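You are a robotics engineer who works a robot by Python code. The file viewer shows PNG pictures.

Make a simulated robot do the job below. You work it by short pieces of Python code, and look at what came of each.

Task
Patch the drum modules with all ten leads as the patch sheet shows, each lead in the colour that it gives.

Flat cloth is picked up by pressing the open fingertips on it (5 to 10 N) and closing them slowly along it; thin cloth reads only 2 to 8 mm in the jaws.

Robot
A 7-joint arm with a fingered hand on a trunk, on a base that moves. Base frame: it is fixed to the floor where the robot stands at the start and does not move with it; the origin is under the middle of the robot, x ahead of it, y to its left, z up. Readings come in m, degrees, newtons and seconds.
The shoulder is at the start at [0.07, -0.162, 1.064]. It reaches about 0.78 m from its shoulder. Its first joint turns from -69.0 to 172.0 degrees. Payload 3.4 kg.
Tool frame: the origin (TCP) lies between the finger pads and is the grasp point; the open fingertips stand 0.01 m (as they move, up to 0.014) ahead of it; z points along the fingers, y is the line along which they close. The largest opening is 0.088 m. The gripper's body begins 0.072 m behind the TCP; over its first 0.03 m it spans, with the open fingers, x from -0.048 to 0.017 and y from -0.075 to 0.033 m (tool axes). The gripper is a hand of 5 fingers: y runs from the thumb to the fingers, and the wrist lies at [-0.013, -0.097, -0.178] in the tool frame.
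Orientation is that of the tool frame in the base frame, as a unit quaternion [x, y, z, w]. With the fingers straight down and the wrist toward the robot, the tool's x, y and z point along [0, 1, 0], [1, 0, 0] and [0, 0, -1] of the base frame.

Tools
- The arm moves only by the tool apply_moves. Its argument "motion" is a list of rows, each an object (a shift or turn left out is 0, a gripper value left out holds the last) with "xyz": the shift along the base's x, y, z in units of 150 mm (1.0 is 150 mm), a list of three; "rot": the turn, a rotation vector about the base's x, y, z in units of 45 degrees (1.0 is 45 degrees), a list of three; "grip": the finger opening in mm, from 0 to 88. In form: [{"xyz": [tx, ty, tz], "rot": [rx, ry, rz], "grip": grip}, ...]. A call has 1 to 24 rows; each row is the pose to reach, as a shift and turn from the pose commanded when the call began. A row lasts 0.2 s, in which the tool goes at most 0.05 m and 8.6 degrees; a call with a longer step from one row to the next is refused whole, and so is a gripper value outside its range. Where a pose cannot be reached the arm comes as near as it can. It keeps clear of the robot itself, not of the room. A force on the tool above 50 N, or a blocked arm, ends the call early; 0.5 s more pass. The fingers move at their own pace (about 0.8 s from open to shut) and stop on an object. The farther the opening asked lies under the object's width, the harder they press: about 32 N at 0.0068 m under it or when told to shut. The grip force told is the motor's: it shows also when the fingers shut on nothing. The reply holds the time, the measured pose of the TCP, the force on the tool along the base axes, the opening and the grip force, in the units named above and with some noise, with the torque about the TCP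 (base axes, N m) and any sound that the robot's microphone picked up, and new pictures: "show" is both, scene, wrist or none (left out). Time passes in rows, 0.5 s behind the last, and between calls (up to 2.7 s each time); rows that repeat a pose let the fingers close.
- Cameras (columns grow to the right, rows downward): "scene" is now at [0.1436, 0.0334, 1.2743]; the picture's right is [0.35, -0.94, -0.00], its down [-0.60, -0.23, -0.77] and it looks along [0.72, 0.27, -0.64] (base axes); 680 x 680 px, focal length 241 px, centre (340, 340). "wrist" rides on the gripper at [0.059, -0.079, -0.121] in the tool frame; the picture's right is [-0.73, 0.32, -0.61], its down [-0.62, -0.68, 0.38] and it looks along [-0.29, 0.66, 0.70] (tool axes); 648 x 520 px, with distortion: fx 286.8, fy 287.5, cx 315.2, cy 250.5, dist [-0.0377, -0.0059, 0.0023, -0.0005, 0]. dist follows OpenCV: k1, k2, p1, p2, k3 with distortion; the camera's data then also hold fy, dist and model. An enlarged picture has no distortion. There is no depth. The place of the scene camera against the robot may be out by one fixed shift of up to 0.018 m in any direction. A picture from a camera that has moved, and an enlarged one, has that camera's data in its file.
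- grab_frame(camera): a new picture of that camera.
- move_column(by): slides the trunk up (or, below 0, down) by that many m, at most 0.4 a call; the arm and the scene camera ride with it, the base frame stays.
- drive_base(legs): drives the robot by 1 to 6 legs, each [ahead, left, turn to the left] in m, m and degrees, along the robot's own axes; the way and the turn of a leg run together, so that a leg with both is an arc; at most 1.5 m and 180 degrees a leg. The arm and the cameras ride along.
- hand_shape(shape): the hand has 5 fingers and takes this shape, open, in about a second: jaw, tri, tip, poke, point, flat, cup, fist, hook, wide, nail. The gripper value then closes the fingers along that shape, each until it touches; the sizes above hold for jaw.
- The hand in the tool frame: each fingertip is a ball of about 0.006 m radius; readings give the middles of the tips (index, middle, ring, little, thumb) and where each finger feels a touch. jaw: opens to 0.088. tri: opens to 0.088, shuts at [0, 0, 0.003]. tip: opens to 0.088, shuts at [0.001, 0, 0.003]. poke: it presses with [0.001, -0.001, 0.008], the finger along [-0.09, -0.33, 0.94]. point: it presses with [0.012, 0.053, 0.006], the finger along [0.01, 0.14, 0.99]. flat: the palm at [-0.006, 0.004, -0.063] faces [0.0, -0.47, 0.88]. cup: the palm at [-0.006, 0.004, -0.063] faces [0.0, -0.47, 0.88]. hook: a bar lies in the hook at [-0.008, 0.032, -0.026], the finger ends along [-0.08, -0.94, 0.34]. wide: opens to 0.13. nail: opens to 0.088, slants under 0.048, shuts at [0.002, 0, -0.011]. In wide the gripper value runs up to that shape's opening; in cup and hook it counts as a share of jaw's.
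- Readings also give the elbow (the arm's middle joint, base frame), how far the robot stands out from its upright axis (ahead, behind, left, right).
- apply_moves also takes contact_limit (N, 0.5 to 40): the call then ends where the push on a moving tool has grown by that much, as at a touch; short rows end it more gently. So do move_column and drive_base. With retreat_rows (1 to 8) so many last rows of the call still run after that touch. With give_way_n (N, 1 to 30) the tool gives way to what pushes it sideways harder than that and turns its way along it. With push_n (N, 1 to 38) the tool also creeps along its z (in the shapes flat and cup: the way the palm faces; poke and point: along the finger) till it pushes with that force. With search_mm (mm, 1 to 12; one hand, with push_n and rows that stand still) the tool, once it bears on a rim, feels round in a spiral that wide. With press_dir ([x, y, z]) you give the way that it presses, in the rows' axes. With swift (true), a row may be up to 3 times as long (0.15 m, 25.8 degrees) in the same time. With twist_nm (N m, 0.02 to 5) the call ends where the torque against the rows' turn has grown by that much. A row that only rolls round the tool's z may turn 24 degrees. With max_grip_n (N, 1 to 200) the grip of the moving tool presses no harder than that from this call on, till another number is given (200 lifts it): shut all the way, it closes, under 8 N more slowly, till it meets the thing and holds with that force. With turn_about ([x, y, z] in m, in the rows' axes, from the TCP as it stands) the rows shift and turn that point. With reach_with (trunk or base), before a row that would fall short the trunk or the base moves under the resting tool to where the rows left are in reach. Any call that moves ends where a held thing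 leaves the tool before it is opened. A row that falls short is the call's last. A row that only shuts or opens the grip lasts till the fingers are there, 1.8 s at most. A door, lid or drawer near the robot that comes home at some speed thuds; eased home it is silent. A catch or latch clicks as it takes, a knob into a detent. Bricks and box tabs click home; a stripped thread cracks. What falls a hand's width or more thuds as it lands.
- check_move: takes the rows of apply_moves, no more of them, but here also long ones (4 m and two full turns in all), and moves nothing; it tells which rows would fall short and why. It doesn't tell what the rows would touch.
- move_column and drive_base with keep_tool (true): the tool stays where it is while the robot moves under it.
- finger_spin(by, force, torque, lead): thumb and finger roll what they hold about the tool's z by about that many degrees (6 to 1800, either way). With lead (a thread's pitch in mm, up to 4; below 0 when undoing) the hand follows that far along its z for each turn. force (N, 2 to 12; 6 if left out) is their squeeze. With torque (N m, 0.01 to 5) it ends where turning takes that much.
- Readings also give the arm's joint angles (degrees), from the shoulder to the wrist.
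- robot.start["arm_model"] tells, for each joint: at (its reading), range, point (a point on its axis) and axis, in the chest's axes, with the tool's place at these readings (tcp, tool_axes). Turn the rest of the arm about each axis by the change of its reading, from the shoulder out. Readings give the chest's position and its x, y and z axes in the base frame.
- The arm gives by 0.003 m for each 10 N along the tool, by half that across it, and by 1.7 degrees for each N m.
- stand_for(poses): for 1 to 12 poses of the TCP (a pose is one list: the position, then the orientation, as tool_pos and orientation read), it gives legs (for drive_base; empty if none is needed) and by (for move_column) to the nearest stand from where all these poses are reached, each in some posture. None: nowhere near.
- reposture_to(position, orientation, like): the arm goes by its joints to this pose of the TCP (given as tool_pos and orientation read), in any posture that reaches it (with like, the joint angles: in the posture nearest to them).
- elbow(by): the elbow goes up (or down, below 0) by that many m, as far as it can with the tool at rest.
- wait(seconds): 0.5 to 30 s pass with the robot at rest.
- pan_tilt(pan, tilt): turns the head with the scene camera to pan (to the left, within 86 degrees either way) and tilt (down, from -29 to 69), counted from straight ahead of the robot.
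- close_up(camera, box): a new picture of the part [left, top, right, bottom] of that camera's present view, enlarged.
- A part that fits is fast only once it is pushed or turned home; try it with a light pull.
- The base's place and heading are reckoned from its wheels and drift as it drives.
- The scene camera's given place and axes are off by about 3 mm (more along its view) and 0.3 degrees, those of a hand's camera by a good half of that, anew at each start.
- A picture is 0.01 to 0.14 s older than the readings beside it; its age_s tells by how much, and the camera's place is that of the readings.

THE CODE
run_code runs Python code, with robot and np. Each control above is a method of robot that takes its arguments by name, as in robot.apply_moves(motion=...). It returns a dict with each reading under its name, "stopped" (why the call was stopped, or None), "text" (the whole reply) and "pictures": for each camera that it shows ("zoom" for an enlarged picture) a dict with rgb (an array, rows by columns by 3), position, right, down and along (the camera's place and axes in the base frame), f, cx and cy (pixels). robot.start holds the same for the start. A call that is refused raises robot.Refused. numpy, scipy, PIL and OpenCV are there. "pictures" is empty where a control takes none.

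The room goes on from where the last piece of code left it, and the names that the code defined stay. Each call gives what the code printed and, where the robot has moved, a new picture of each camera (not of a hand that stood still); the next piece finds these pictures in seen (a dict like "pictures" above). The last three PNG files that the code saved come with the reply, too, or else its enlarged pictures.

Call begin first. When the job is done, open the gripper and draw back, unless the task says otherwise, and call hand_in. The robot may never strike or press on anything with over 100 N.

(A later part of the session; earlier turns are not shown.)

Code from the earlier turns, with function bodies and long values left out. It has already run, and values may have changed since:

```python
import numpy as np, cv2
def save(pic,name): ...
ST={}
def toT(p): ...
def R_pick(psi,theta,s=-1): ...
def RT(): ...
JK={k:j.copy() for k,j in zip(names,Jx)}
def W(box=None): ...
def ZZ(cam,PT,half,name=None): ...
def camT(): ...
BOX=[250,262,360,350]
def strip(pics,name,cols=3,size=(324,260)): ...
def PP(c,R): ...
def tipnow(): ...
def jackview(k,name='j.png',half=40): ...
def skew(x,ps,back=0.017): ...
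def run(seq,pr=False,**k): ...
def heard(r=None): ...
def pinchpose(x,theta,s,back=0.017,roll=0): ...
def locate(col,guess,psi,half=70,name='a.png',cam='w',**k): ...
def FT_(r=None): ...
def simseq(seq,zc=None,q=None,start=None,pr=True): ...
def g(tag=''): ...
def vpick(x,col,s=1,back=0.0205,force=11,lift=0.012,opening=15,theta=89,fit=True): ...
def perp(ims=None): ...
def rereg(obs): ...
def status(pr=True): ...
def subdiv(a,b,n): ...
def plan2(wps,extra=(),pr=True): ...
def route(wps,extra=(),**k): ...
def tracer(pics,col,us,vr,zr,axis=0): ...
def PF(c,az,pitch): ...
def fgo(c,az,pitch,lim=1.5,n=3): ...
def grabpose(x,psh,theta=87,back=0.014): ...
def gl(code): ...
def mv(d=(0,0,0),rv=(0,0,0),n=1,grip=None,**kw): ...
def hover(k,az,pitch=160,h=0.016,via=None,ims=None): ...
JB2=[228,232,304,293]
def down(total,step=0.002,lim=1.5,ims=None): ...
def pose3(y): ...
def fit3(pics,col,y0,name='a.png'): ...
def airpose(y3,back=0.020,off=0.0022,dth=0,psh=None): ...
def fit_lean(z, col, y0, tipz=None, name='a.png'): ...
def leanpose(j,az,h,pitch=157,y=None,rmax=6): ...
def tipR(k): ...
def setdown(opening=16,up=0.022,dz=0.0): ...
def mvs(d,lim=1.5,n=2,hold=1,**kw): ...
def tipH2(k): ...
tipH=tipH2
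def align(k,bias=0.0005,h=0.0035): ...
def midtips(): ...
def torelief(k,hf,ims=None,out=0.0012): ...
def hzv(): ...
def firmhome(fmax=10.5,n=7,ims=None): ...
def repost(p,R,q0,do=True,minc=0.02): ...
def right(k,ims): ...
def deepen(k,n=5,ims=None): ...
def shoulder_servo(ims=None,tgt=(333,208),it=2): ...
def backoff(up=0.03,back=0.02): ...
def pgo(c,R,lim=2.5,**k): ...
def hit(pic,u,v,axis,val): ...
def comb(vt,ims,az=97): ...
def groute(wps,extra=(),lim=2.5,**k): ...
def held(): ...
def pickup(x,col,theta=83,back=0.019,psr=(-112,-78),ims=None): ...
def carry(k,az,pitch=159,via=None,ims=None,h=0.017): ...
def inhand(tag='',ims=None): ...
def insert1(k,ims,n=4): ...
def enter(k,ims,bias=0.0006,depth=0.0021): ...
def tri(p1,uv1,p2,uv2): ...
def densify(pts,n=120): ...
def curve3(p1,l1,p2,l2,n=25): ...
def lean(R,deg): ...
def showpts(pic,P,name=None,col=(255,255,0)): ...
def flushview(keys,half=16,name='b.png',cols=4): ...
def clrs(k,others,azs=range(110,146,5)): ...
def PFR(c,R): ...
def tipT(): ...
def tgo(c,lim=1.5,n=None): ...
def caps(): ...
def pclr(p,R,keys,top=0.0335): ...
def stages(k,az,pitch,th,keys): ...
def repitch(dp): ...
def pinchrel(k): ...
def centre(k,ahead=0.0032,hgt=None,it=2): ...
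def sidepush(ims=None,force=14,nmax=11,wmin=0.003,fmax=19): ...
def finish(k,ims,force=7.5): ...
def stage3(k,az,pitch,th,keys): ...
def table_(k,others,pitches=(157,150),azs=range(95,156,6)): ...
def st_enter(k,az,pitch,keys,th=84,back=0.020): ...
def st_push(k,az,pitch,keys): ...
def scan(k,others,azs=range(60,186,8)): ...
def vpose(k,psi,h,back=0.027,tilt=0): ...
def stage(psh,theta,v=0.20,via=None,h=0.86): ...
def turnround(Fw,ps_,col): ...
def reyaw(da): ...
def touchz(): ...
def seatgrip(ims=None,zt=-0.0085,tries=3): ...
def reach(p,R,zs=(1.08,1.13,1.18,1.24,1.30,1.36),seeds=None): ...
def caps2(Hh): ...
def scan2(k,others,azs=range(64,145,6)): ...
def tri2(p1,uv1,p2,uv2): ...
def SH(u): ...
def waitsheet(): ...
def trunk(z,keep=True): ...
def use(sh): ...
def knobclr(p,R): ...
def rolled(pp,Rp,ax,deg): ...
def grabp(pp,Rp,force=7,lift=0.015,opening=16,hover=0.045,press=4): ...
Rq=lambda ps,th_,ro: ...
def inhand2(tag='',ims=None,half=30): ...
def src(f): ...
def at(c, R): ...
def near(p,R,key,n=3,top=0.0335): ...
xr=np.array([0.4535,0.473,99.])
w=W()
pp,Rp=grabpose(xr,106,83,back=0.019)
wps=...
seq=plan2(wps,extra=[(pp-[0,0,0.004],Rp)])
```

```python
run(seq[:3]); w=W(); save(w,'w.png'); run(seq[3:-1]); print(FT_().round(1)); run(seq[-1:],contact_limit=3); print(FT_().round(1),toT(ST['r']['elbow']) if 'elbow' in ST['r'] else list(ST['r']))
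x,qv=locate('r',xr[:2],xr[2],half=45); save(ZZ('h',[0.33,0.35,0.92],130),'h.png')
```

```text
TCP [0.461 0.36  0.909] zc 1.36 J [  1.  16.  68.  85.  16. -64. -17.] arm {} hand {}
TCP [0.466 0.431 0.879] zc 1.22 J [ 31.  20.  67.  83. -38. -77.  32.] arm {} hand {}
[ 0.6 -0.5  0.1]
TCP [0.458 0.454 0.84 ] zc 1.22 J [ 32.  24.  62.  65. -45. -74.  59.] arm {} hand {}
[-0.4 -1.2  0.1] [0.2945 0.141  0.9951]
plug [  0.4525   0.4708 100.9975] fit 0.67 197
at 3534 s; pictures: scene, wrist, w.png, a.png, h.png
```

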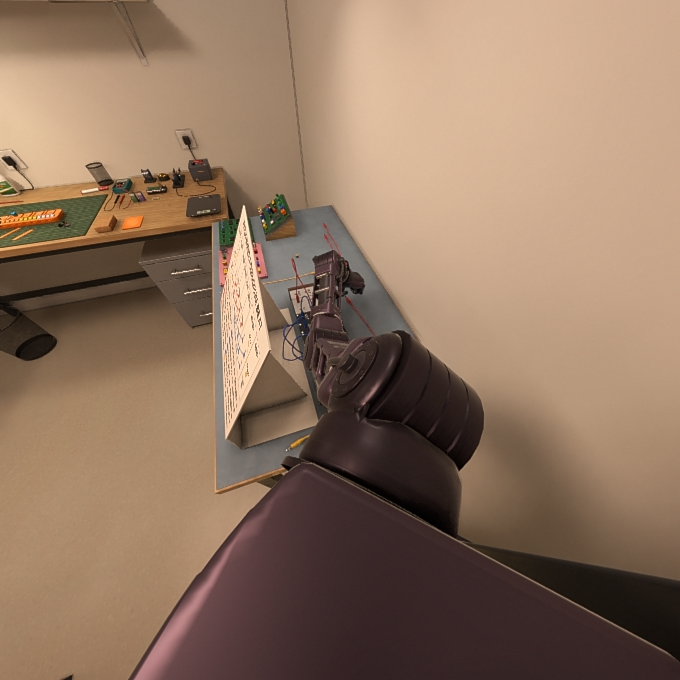

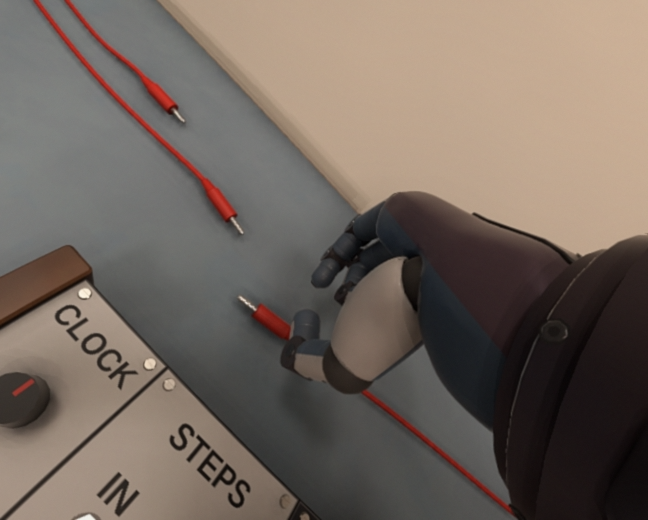

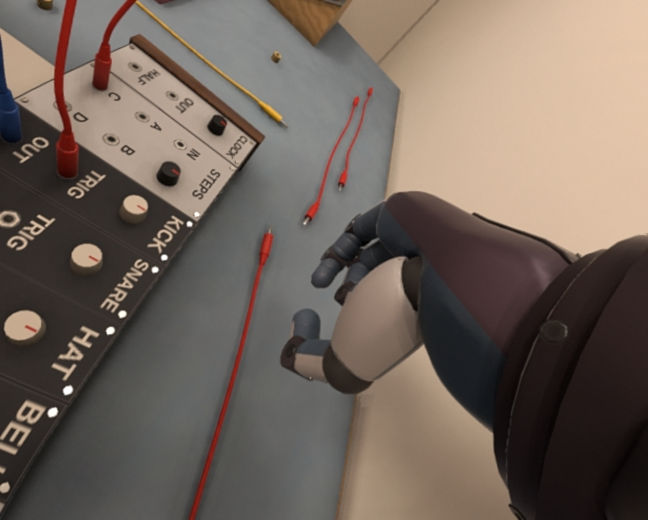

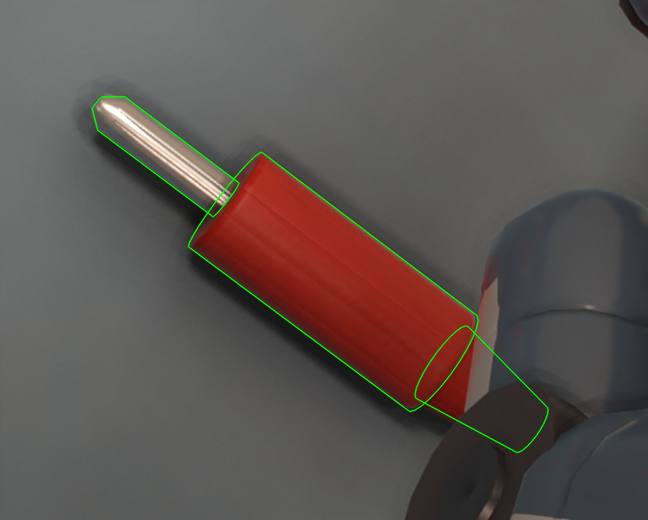

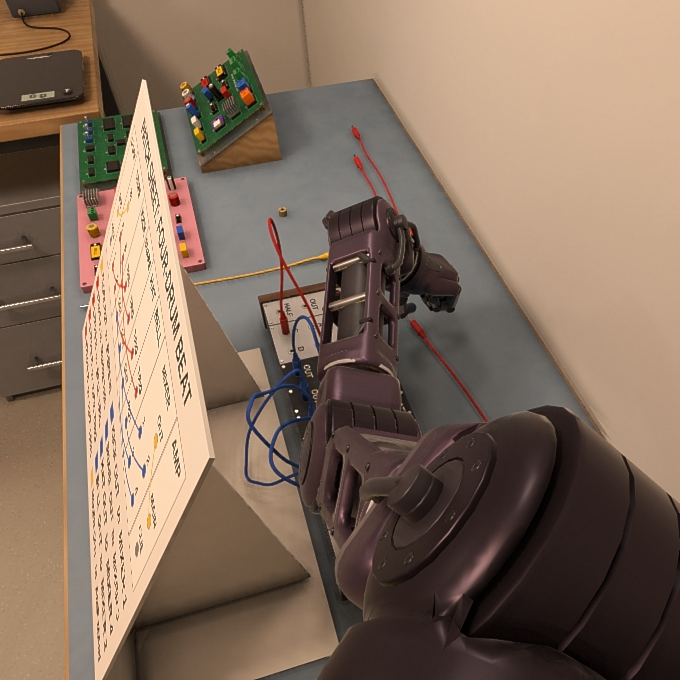

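```python
xs=skew(x,104,0.0195); pp,Rp=pinchpose(xs,83,1,back=0.0195)
print(simseq([('z',1.25),(pp+[0,0,0.025],Rp),(pp-[0,0,0.004],Rp)],pr=True)); trunk(1.25)
vpick(xs,'r',back=0.0195,force=6.5,theta=83); print(toT(ST['r']['elbow'])); status()
```

```text
z 1.25 [ 31.  25.  62.  58. -46. -69.  64.] err 0.0000 {}
[0.457 0.451 0.82 ] [ 31.  26.  62.  53. -47. -66.  69.] err 0.0000 arm {} hand {'table': 0.024, 'case': 0.025}
[0.457 0.451 0.791] [ 30.  28.  62.  44. -49. -61.  75.] err 0.0000 arm {} hand {'table': -0.005, 'case': 0.017}
True
TCP [0.456 0.45  0.819] zc 1.25 J [ 31.  25.  64.  54. -48. -66.  68.] arm {} hand {}
down: err mm [-1.1  0.7 -0.5] F [-0.5, -1.5, 4.1]
lift w 5.2 N 7.2 Fz 1.4 tips [  3.9   7.1 -11.3] [  2.4 -11.4 -12. ] t [  3.5   3.4 -10.9] [  2.5  -6.1 -10.3]
in hand [-86.8  -5.1  17.4  -2.1  -1.3] off [-0.1  0.2  2.8] 173
[0.3071 0.1411 1.0274]
TCP [0.456 0.45  0.806] zc 1.25 J [ 30.  26.  63.  50. -48. -64.  71.] arm {} hand {'table': 0.011}
at 3545 s; pictures: scene, wrist, pick.png
```

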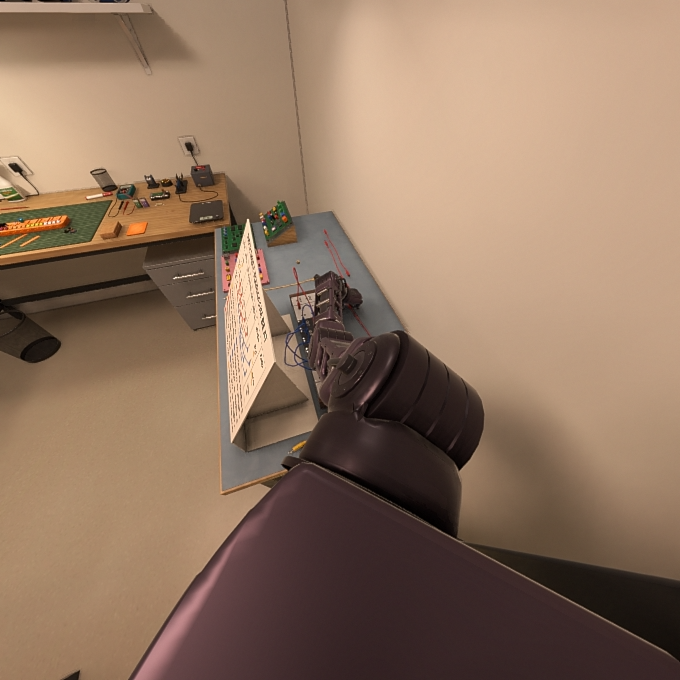

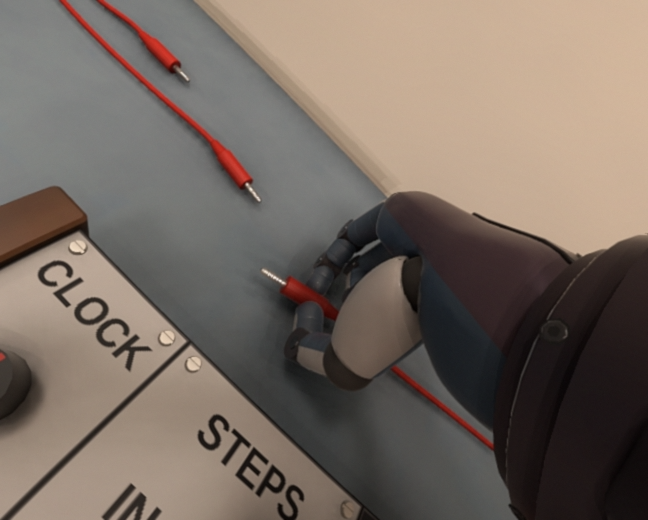

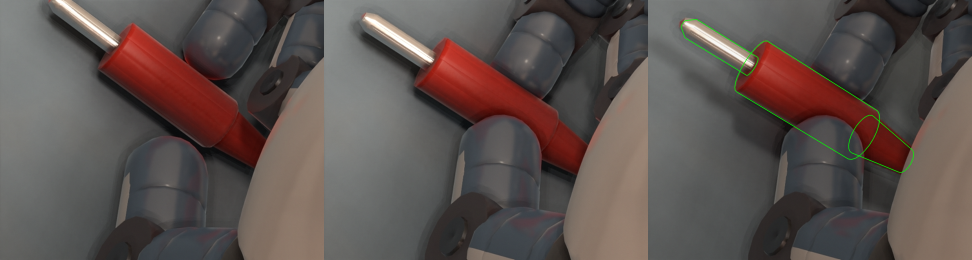

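```python
wps=[PP([0.457,0.445,0.865],R_pick(110,86,1)),PP([0.445,0.43,0.88],R_pick(180,90,1)),PP([0.425,0.43,0.885],R_pick(-110,100,1)),PP([0.40,0.43,0.90],R_pick(-80,125,1))]
fin=[PP([0.37,0.434,0.918],R_pick(126-186,146,1)),leanpose(JK['A'],126,0.016,157)]
seq=plan2(wps+fin[:1],extra=fin[1:]); print(seq is not None and simseq(seq+fin[1:],pr=True))
```

```text
plan2 ['.', '.', '.', '.', ('z', 1.18), '.'] margin 0.055 t 16.4
[0.458 0.444 0.854] [ 22.  29.  50.  64. -31. -79.  64.] err 0.0000 arm {} hand {'case': 0.026}
[0.447 0.43  0.869] [ -3.  35.  51.  78.  26. -67.  -2.] err 0.0000 arm {} hand {}
[0.426 0.434 0.875] [ -2.  52.  41.  53.  73. -74. -84.] err 0.0000 arm {} hand {}
[0.398 0.438 0.892] [  -3.   45.   49.   60.   77.  -79. -122.] err 0.0000 arm {} hand {}
z 1.18 [  -9.   51.   51.   70.   82.  -81. -111.] err 0.0000 {}
[0.364 0.443 0.914] [  -9.   52.   49.   64.  101.  -81. -143.] err 0.0000 arm {'wall': 0.055} hand {}
[0.302 0.474 0.89 ] [  10.   52.   30.   41.  112.  -81. -165.] err 0.0000 arm {} hand {}
True
at 3545 s; pictures: none, as the robot has not moved
```

```python
ims=[]
for s in seq:
    run([s],step=0.02,astep=5)
    if not isinstance(s[0],str): held(); ims.append(W())
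g(''); SH(0.212); inhand2('b',ims); strip(ims,'a.png',cols=3,size=(432,347)); save(ZZ('h',[0.42,0.36,0.85],130),'h.png')
```

```text
TCP [0.458 0.444 0.854] zc 1.25 J [ 24.  27.  54.  65. -35. -77.  60.] arm {} hand {}
TCP [0.447 0.43  0.869] zc 1.25 J [  6.  30.  59.  79.  17. -72. -13.] arm {} hand {}
TCP [0.427 0.434 0.875] zc 1.25 J [  1.  49.  46.  53.  66. -78. -85.] arm {} hand {}
TCP [0.398 0.438 0.891] zc 1.25 J [  -5.   46.   48.   62.   79.  -77. -121.] arm {} hand {}
TCP [0.397 0.437 0.892] zc 1.18 J [  -9.   50.   52.   72.   81.  -81. -110.] arm {} hand {}
TCP [0.363 0.442 0.915] zc 1.18 J [ -11.   52.   48.   66.  103.  -79. -142.] arm {} hand {}
 w 3.6 N 6.6 Fz -1.1 tips [  3.7   6.3 -10. ] [  1.9 -10.6 -10.7] t [ 1.9  2.6 -7.6] [  1.7  -5.8 -10.9]
b hand [-82.    0.6  17.3  -4.2  -1.6] q 211 grip 0.0036 6.6
   refined [-81.8   0.8  17.3  -4.2  -1.7] 369
at 3575 s; pictures: scene, wrist, a.png, h.png
```

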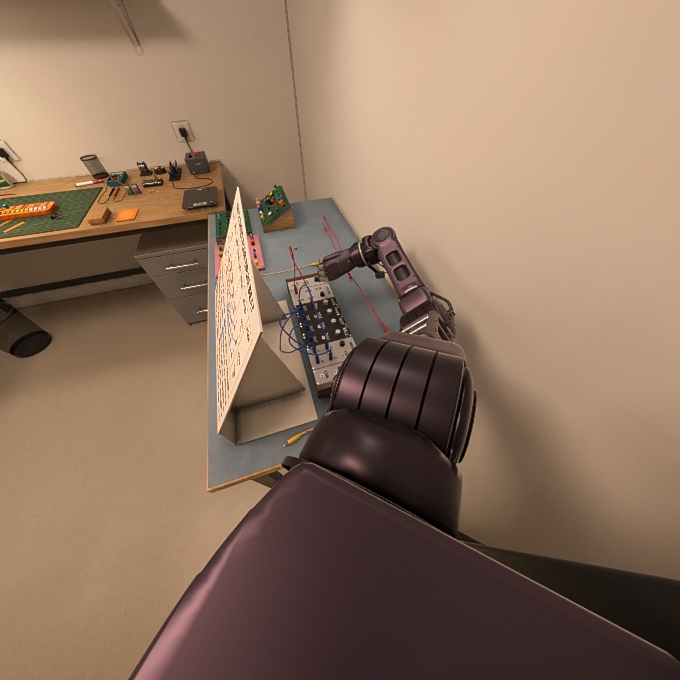

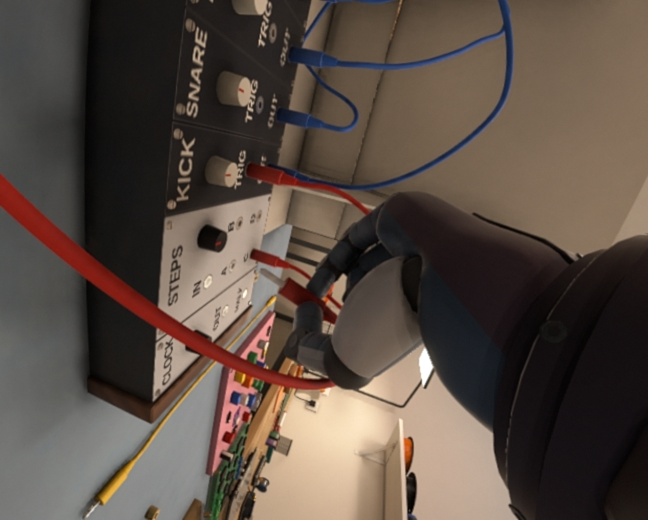

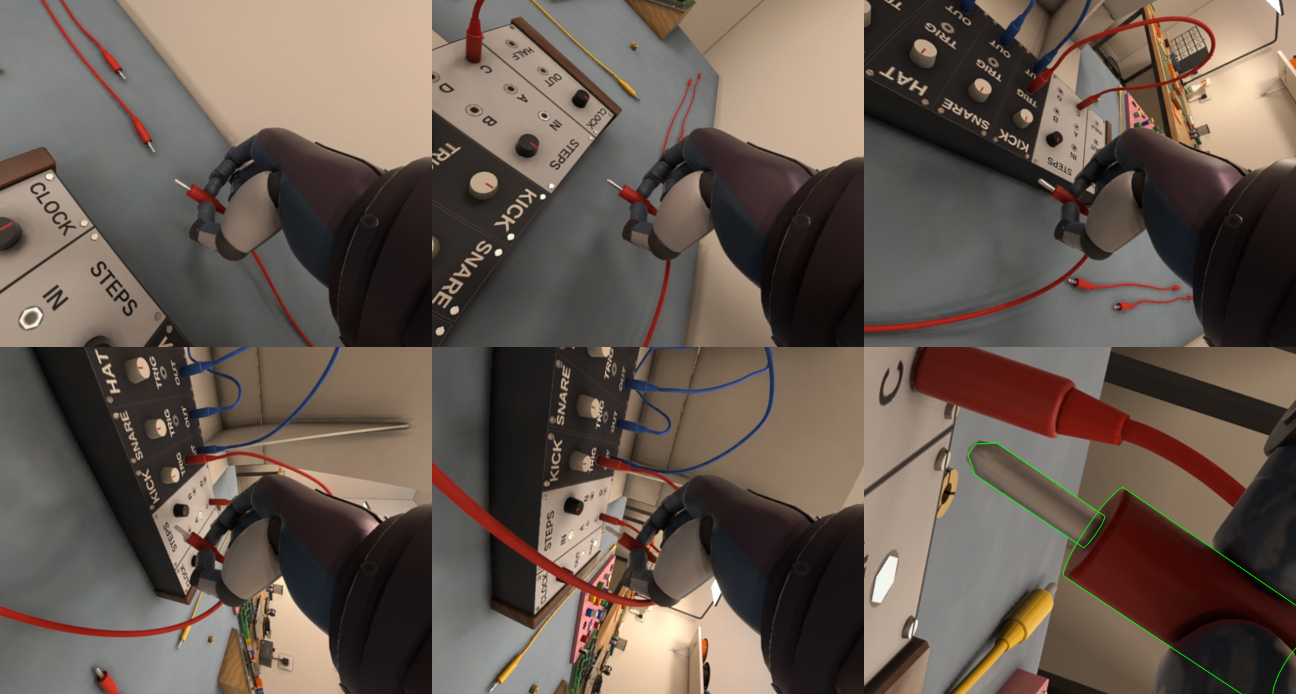

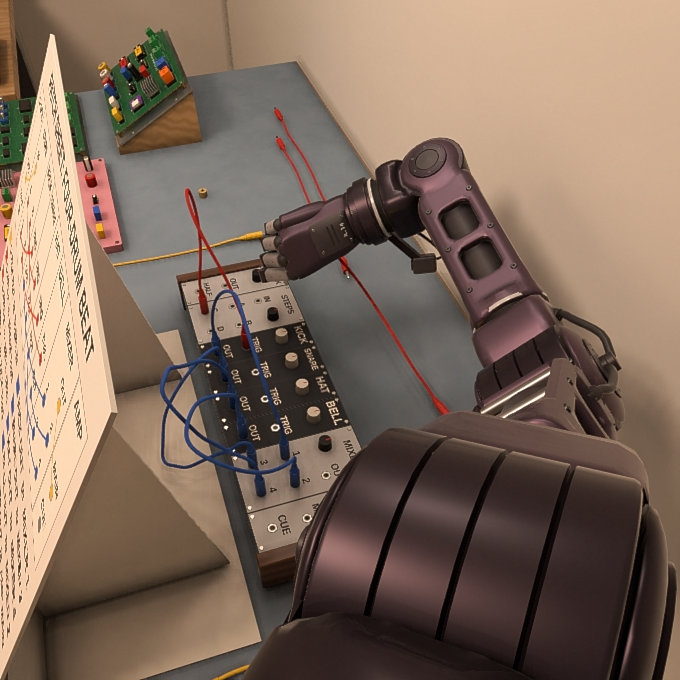

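```python
k='A'; ims=[]; ST.pop('reg',None)
for az in (126,130):
  for pitch in (153,157):
    p,R=leanpose(JK[k],az,-0.003,pitch); print(az,pitch,{kk:round(v*1000) for kk,v in pclr(p,R,['C','KT']).items()},round(knobclr(p,R)*1000))
p,R=leanpose(JK[k],128,0.013,156); seq=plan2([(p,R)],extra=[leanpose(JK[k],128,-0.014,156)]); run(seq,step=0.02,astep=5); g(''); held()
inhand2('',ims); e,dv,side,ax=tipH(k); ims.append(W()); strip(ims,'a.png',cols=2,size=(648,520))
```

```text
126 153 {'C': 9, 'KT': 14} 14
126 157 {'C': 11, 'KT': 10} 11
130 153 {'C': 10, 'KT': 13} 16
130 157 {'C': 12, 'KT': 10} 13
plan2 ['.'] margin 0.071 t 0.3
TCP [0.304 0.47  0.887] zc 1.18 J [   5.   54.   26.   48.  115.  -77. -166.] arm {} hand {}
 w 3.6 N 6.3 Fz 0.2 tips [  3.7   6.3 -10. ] [  1.9 -10.6 -10.7] t [ 2.6  3.1 -8.2] [  2.1  -6.8 -10.3]
 hand [-81.5   0.8  17.2  -4.5  -1.5] q 211 grip 0.0036 6.3
   refined [-81.7   0.6  17.3  -4.5  -1.5] 373
tip [-0.3 -0.2 12.7] depth 0.2 side 0.3 n 5 reg [ 1.3 -0.7 -0.8] axis [  9.3 -11.8] camz 35
at 3580 s; pictures: scene, wrist, a.png
```

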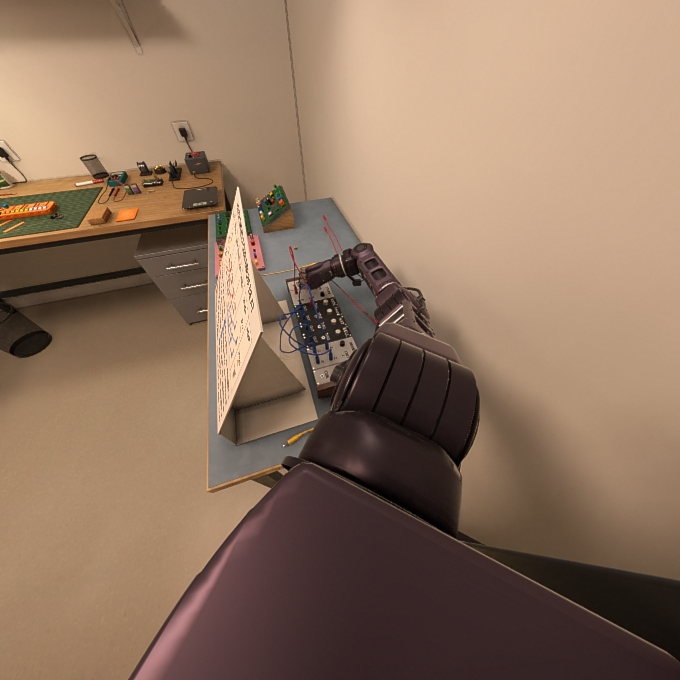

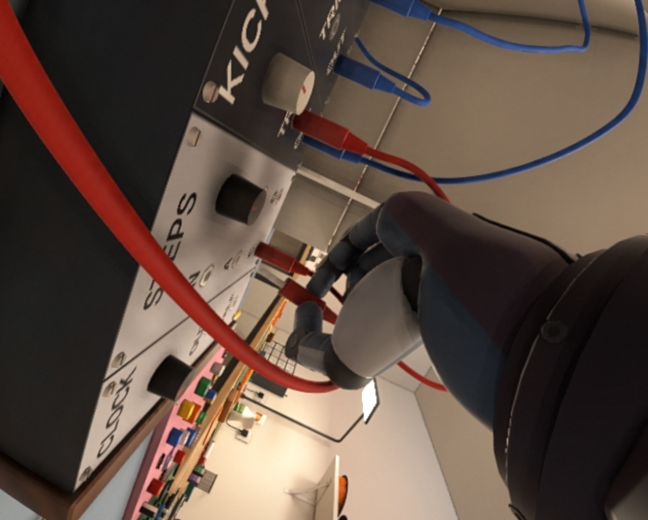

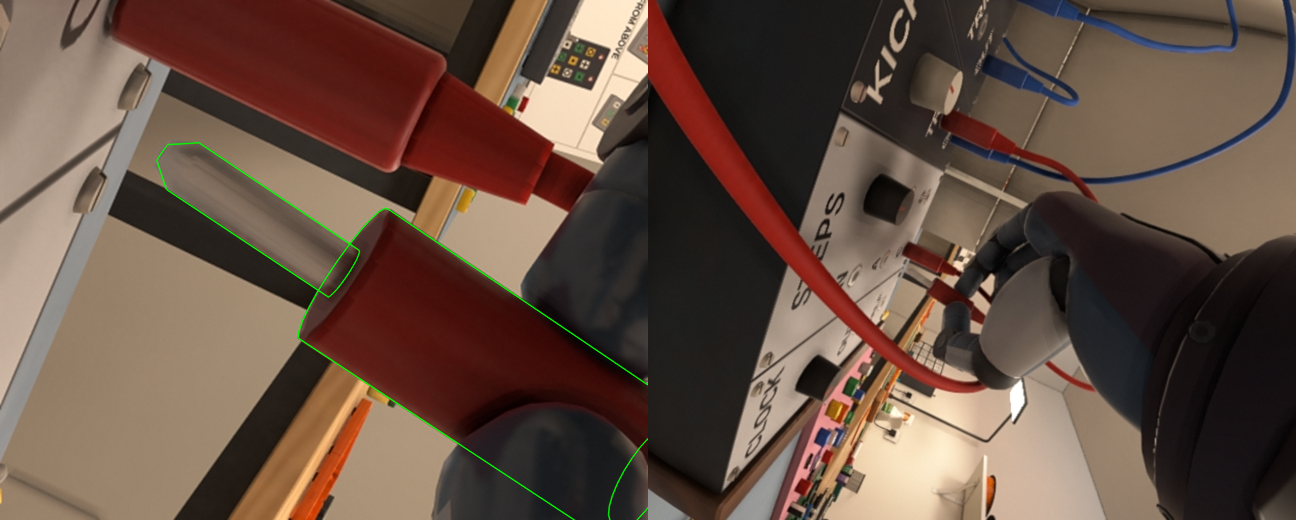

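```python
ims=[]; r=mvs(-e+[0,0,0.0038]+dv*0.0003,lim=2); print(FT_().round(1),r['stopped']); inhand2('',ims); e,dv,side,ax=tipH(k); g(''); z=jackview(k)
```

```text
[ 1.7 -0.6  0.6] None
 hand [-81.8   0.5  17.4  -4.2  -1.7] q 220 grip 0.0036 6.0
   refined [-82.    0.4  17.4  -4.1  -1.8] 390
tip [0.4 0.4 3.5] depth -0.3 side -0.5 n 6 reg [ 1.1 -0.9 -0.5] axis [  9.6 -11.8] camz 26
 w 3.6 N 6.0 Fz 0.6 tips [  3.7   6.3 -10. ] [  1.9 -10.6 -10.7] t [ 1.9  3.2 -8.6] [ 2.4 -6.5 -9.9]
at 3586 s; pictures: scene, wrist, j.png
```

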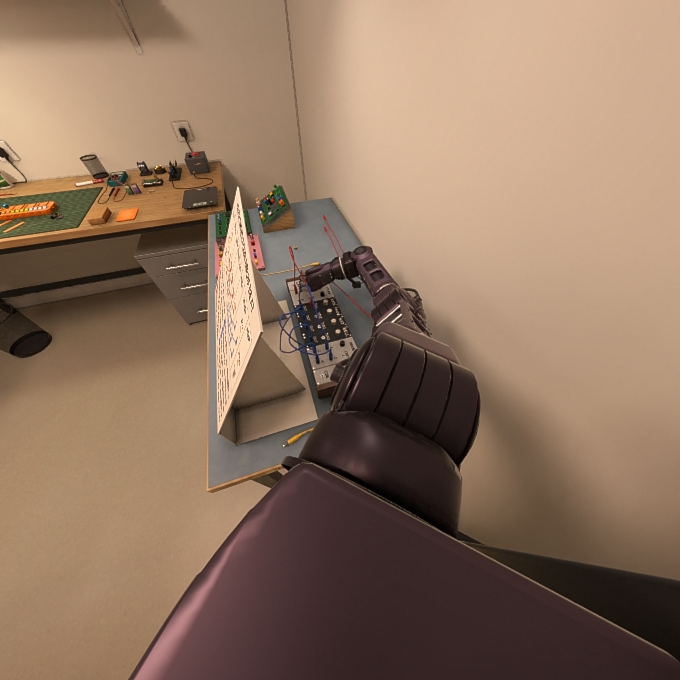

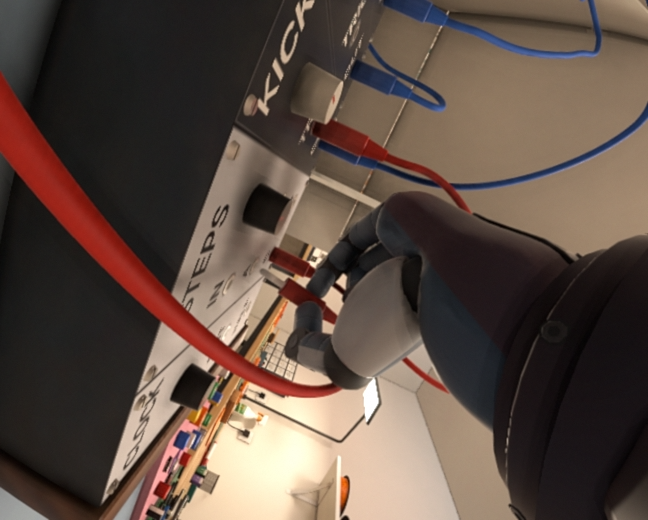

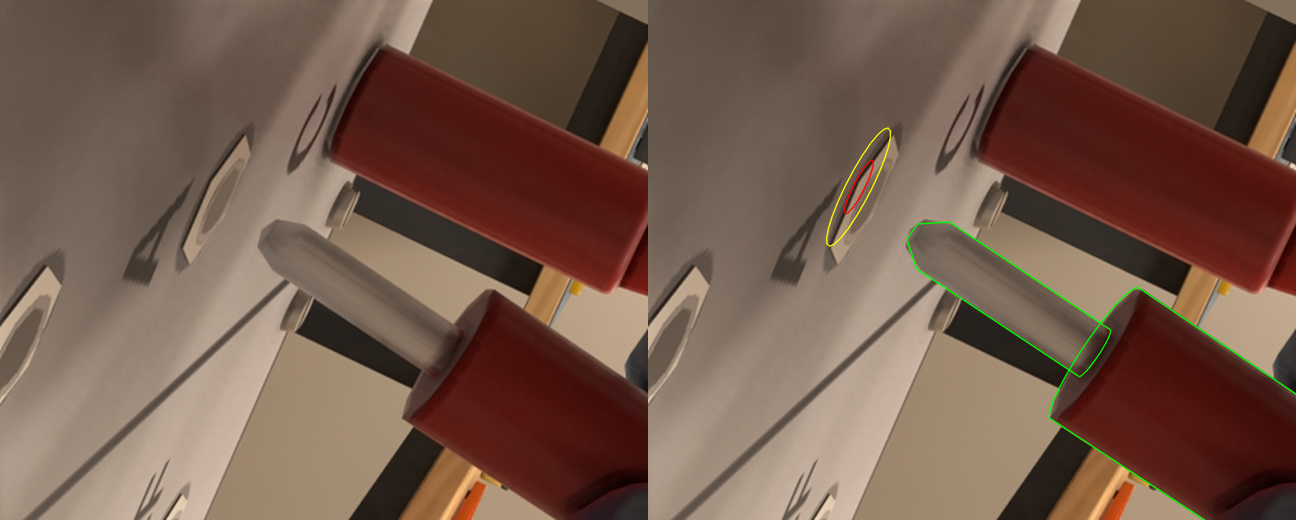

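```python
ims=[]; e=enter(k,ims,bias=0.0004); g(''); strip(ims,'a.png',cols=3,size=(432,347))
```

```text
tip [0.4 0.4 3.5] depth -0.3 side -0.5 n 6 reg [ 1.1 -0.9 -0.5] axis [  9.6 -11.8] camz 26
tip [-0.2  0.2  4.8] depth 0.3 side -0.1 n 6 reg [ 1.9  0.  -1.5] axis [  9.6 -11.8] camz 28
1.4 [-0.5, -0.2, -0.9] None 0.0036 | 2.8 [0.8, -0.2, 0.2] None 0.0036 | 4.1 [0.3, 0.2, -0.3] None 0.0036 | 5.5 [0.3, -0.5, 0.3] None 0.0036 | 6.9 [0.0, 0.5, -0.6] None 0.0036 | 
 hand [-81.8   0.8  17.3  -4.3  -1.6] q 213 grip 0.0036 7.0
tip [-0.8  2.2 -3.9]
 w 3.6 N 7.0 Fz -0.6 tips [  3.7   6.3 -10. ] [  1.9 -10.6 -10.7] t [ 2.6  3.4 -7. ] [ 2.2 -6.5 -8.7]
at 3593 s; pictures: scene, wrist, a.png
```

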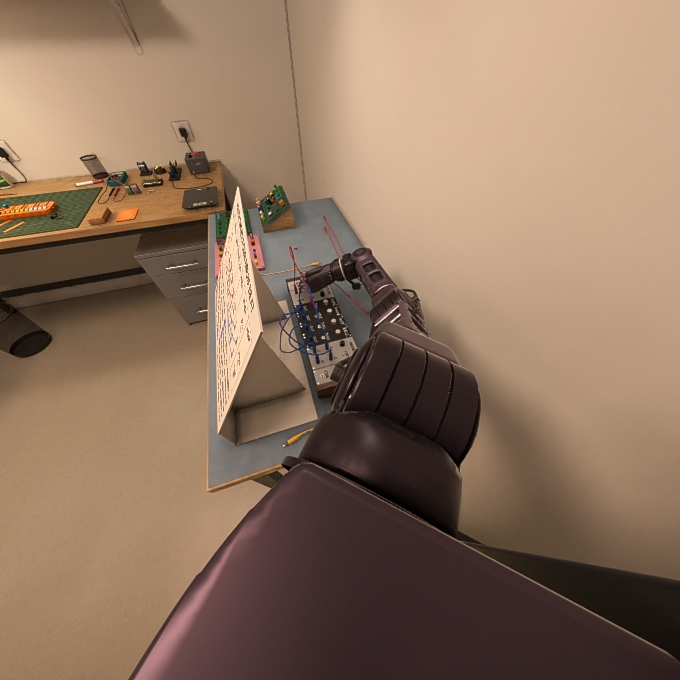

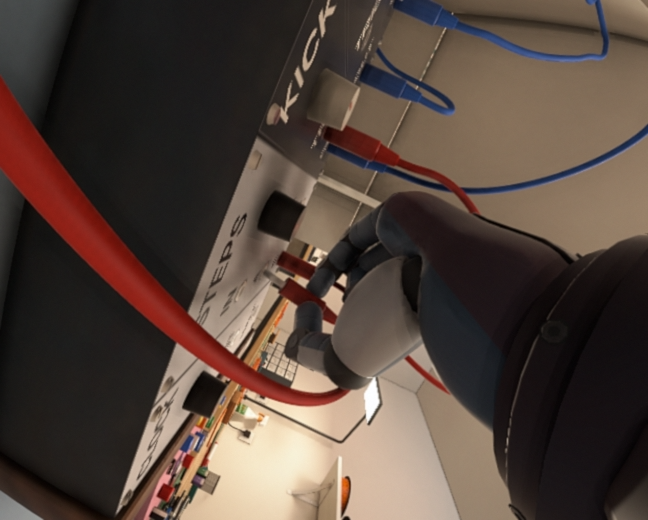

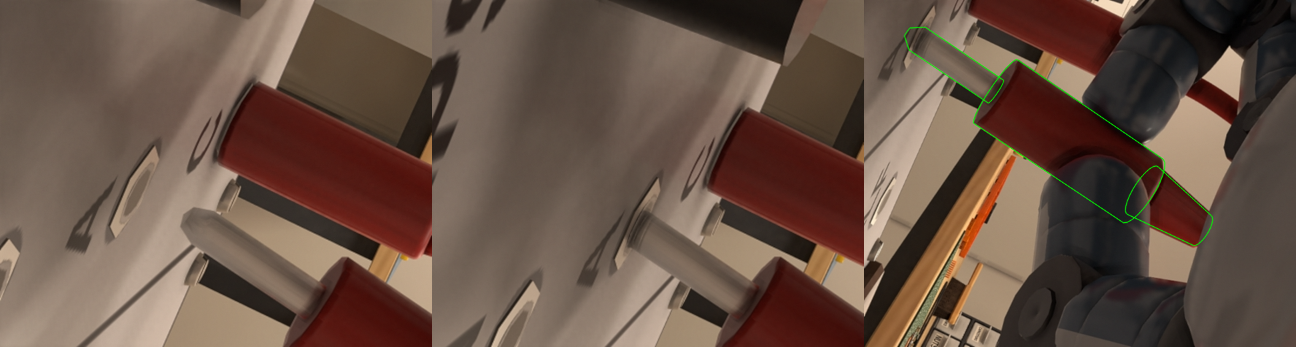

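```python
ims=[]; right(k,ims); held(); tp,aw=tipnow(); print(np.degrees(aw[:2]).round(1),round(knobclr(*camT())*1000)); strip(ims,'a.png',cols=2,size=(648,520))
```

```text
draw [ 5.4 -6.9  0. ]
[-0.5 -0.1  0.9] 0.0036 | [-0.6  0.3 -0.1] 0.0034 | [-0.7  0.3  0.2] 0.0034 | [-0.3  0.3 -0.7] 0.0032 |  hand [-58.5   6.3  18.1  -4.5  -1.5] q 195 grip 0.0032 6.7
[-4.9  2.3 -3.5] [-9.3  2.9]
 w 3.2 N 6.7 Fz -0.7 tips [  3.7   6.3 -10. ] [  1.9 -10.6 -10.7] t [ 1.8  2.6 -8.3] [ 1.5 -6.1 -9.5]
[-9.3  2.9] 9
at 3600 s; pictures: scene, wrist, a.png
```

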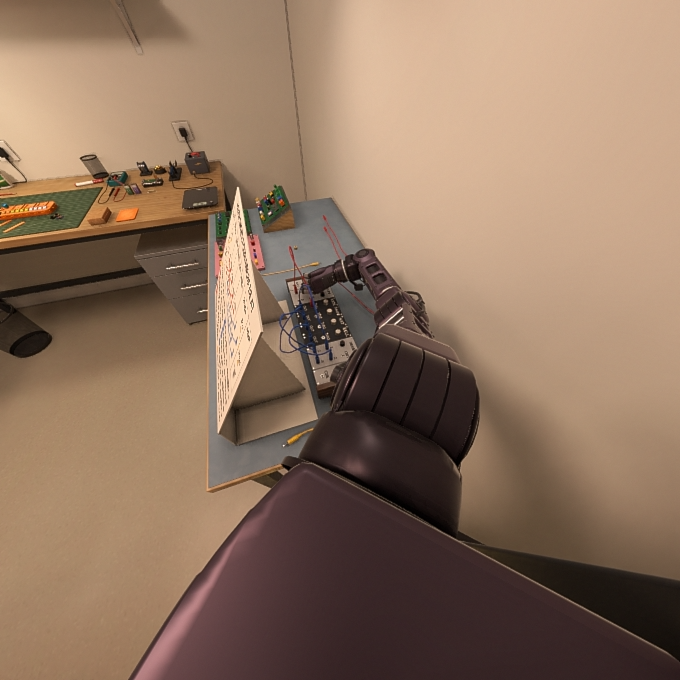

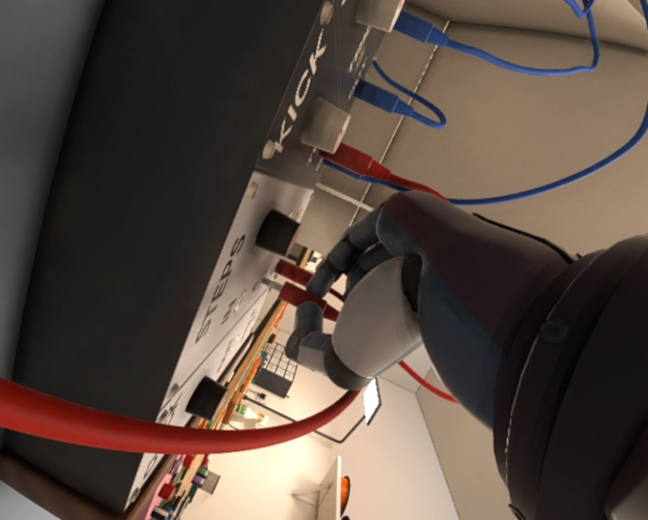

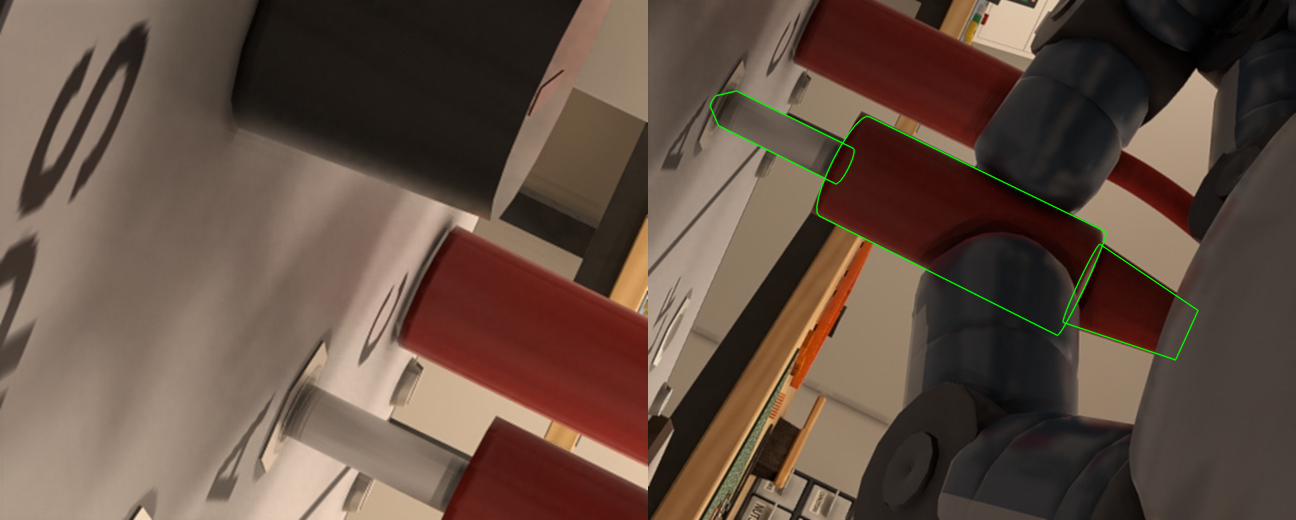

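```python
ST['y']=np.array([-67,1,0.0176,-0.0045,-0.0015]); ims=[]
for i in range(4):
    r=mv(np.r_[hzv()[:2]*0.0003,-0.0014],n=2); print(FT_().round(1),r['grip_width'],heard(),end=' | ')
    if r['force'][2]>5 or r['grip_width']<0.002: break
g(''); ims.append(W(BOX)); ims.append(W(JB2)); strip(ims,'a.png',cols=2,size=(648,520))
```

```text
[0.1 0.5 0.6] 0.0032 [] | [ 0.1 -0.4  2.5] 0.0028 [] | [-0.2  0.5  3.4] 0.0032 [] | [0.  0.  2.1] 0.0032 [] |  w 3.2 N 6.4 Fz 2.1 tips [  3.7   6.3 -10. ] [  1.7 -10.3 -11.5] t [ 2.2  3.  -8. ] [ 0.2 -6.5 -8.2]
at 3606 s; pictures: scene, wrist, a.png
```

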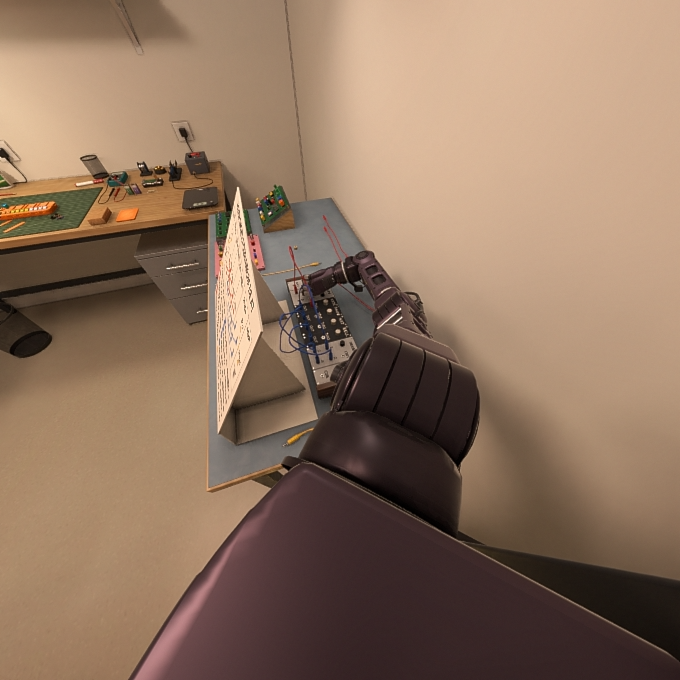

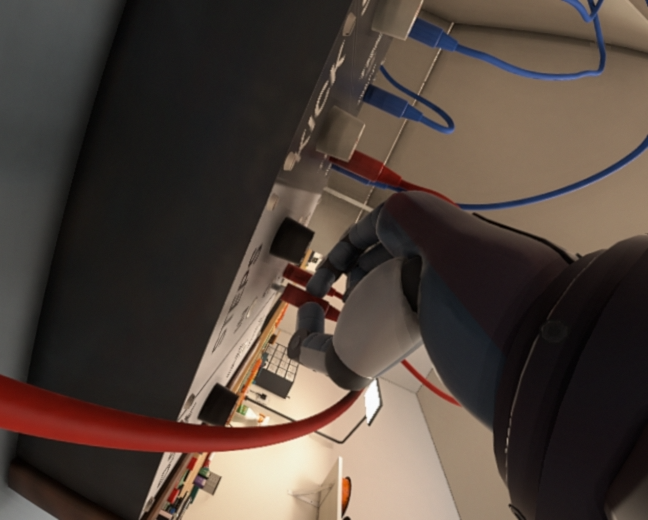

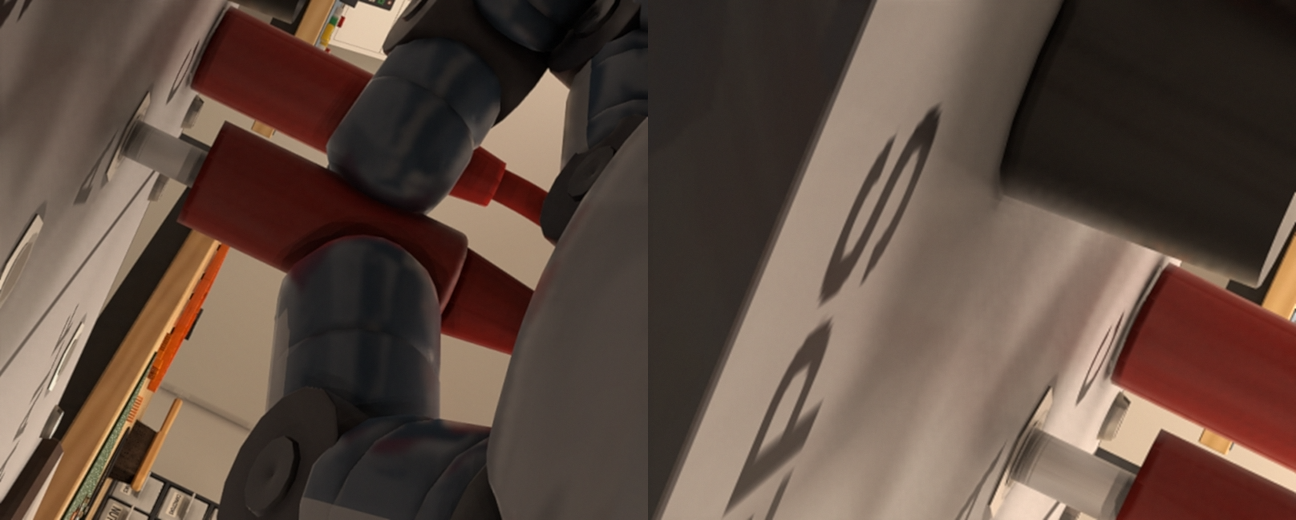

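```python
hf=0.0073; ims=[]
r=mv(grip=11,n=3,max_grip_n=5); r=mvs([0,0,0.009],lim=0,n=3); repitch(7); 
d=centre(k,ahead=0.001,hgt=hf+0.0272); pinchrel(k); ims.append(W(BOX)); ST['y']=np.array([-60,-2,0.027,-0.002,-0.001]); perp(ims); strip(ims,'a.png',cols=2,size=(648,520))
```

```text
pitch 149.6463964391427
n 6 jack ahead 1.2 side -1.8 pinch height 32.7
n 7 jack ahead 0.9 side -0.5 pinch height 34.0
n 7 jack ahead 1.4 side 0.2 pinch height 34.5
 hand [-58.5   3.7  27.9  -3.   -0.1] q 177 grip 0.0116 0.0
outward offset mm 3.7 back 27.6
at 3615 s; pictures: scene, wrist, a.png
```

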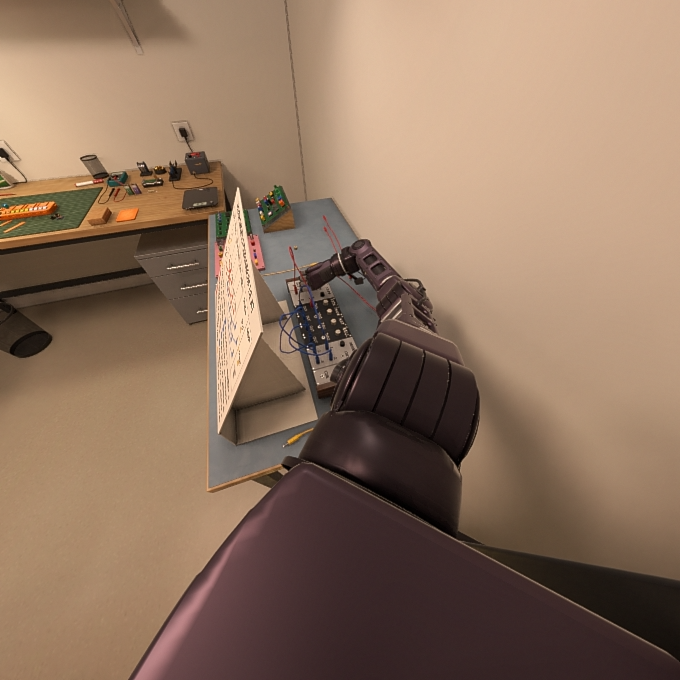

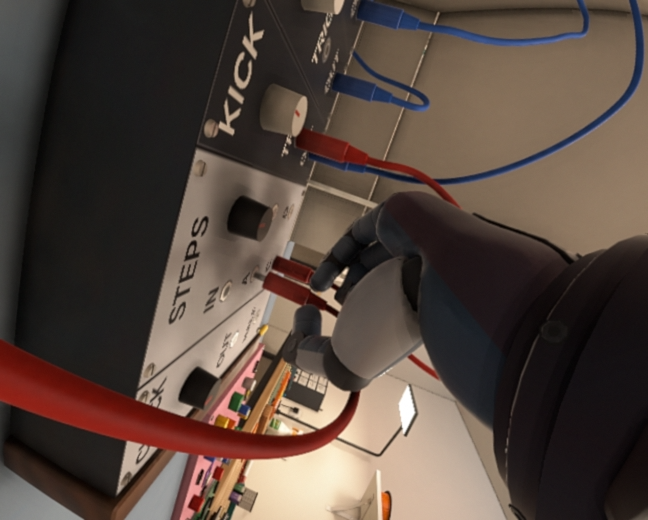

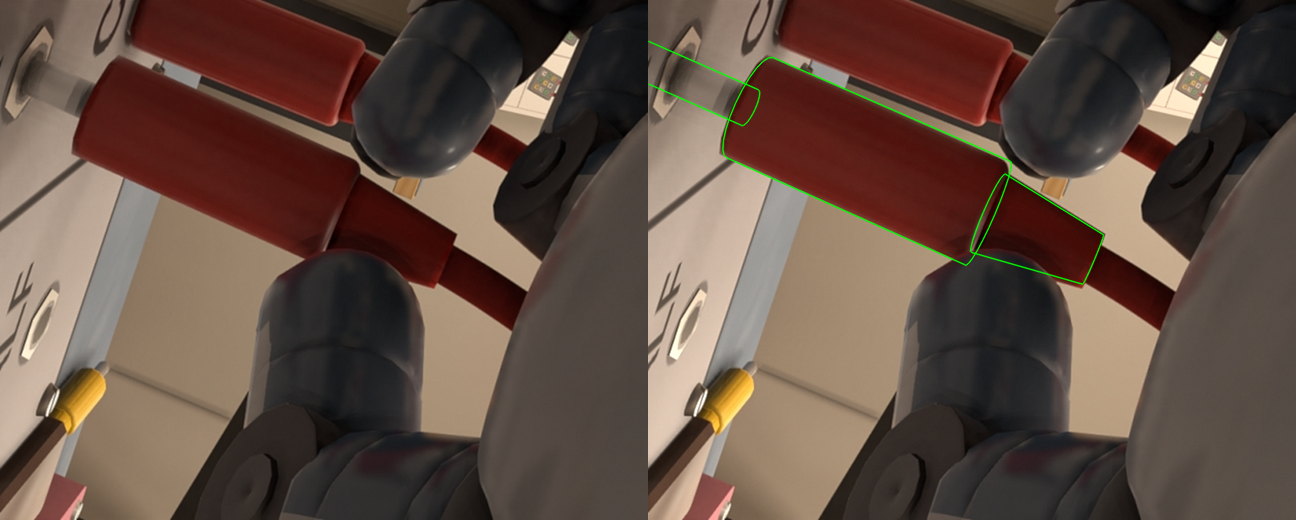

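```python
ims=[]; r=mvs(hzv()*0.002,lim=0); ok=seatgrip(ims); print(ok)
if ok: ok=finish(k,ims,force=8)
g(''); strip(ims,'a.png',cols=3,size=(432,347))
```

```text
shut w 4.7 N 3.2 Fz -0.1 tips [  2.9   6.5 -10.4] [  2.5  -9.5 -12.2] t [ 5.4  2.5 -6.7] [ 2.6 -5.3 -9.1]
True
shut w 3.3 N 5.1 Fz 0.5 tips [ 3.   7.  -9.6] [  2.5  -9.5 -12.2] t [ 4.9  3.2 -6.8] [ 3.6 -4.8 -7.5]
firm w 2.8 N 8.0 Fz 2.6 tips [ 4.4  7.  -9.7] [  3.1  -8.9 -12. ] t [ 6.5  2.6 -4.8] [ 4.9 -5.1 -7.6]
0 [-0.9 -1.1  3.6] 0.0028 8.4 [] | 1 [-1.5  0.1  5. ] 0.0028 8.1 [] | 2 [-1.8 -1.5  6.9] 0.0027 7.7 [] | 3 [-2.4 -0.9  6.8] 0.0031 7.8 [] | 4 [-2.3 -1.5  9. ] 0.0033 7.6 [] | 5 [-1.2 -1.1  9.1] 0.0036 8.0 [] | 6 [-1.9 -1.5 10.5] 0.0043 8.1 [] | 
snap False
unloaded [-1.4, -2.1, -0.4]
 w 3.1 N 8.0 Fz -0.4 tips [ 5.2  8.2 -9.9] [  1.9  -9.4 -11.9] t [ 6.9  3.5 -7.2] [ 2.9 -4.6 -9.6]
at 3626 s; pictures: scene, wrist, a.png
```

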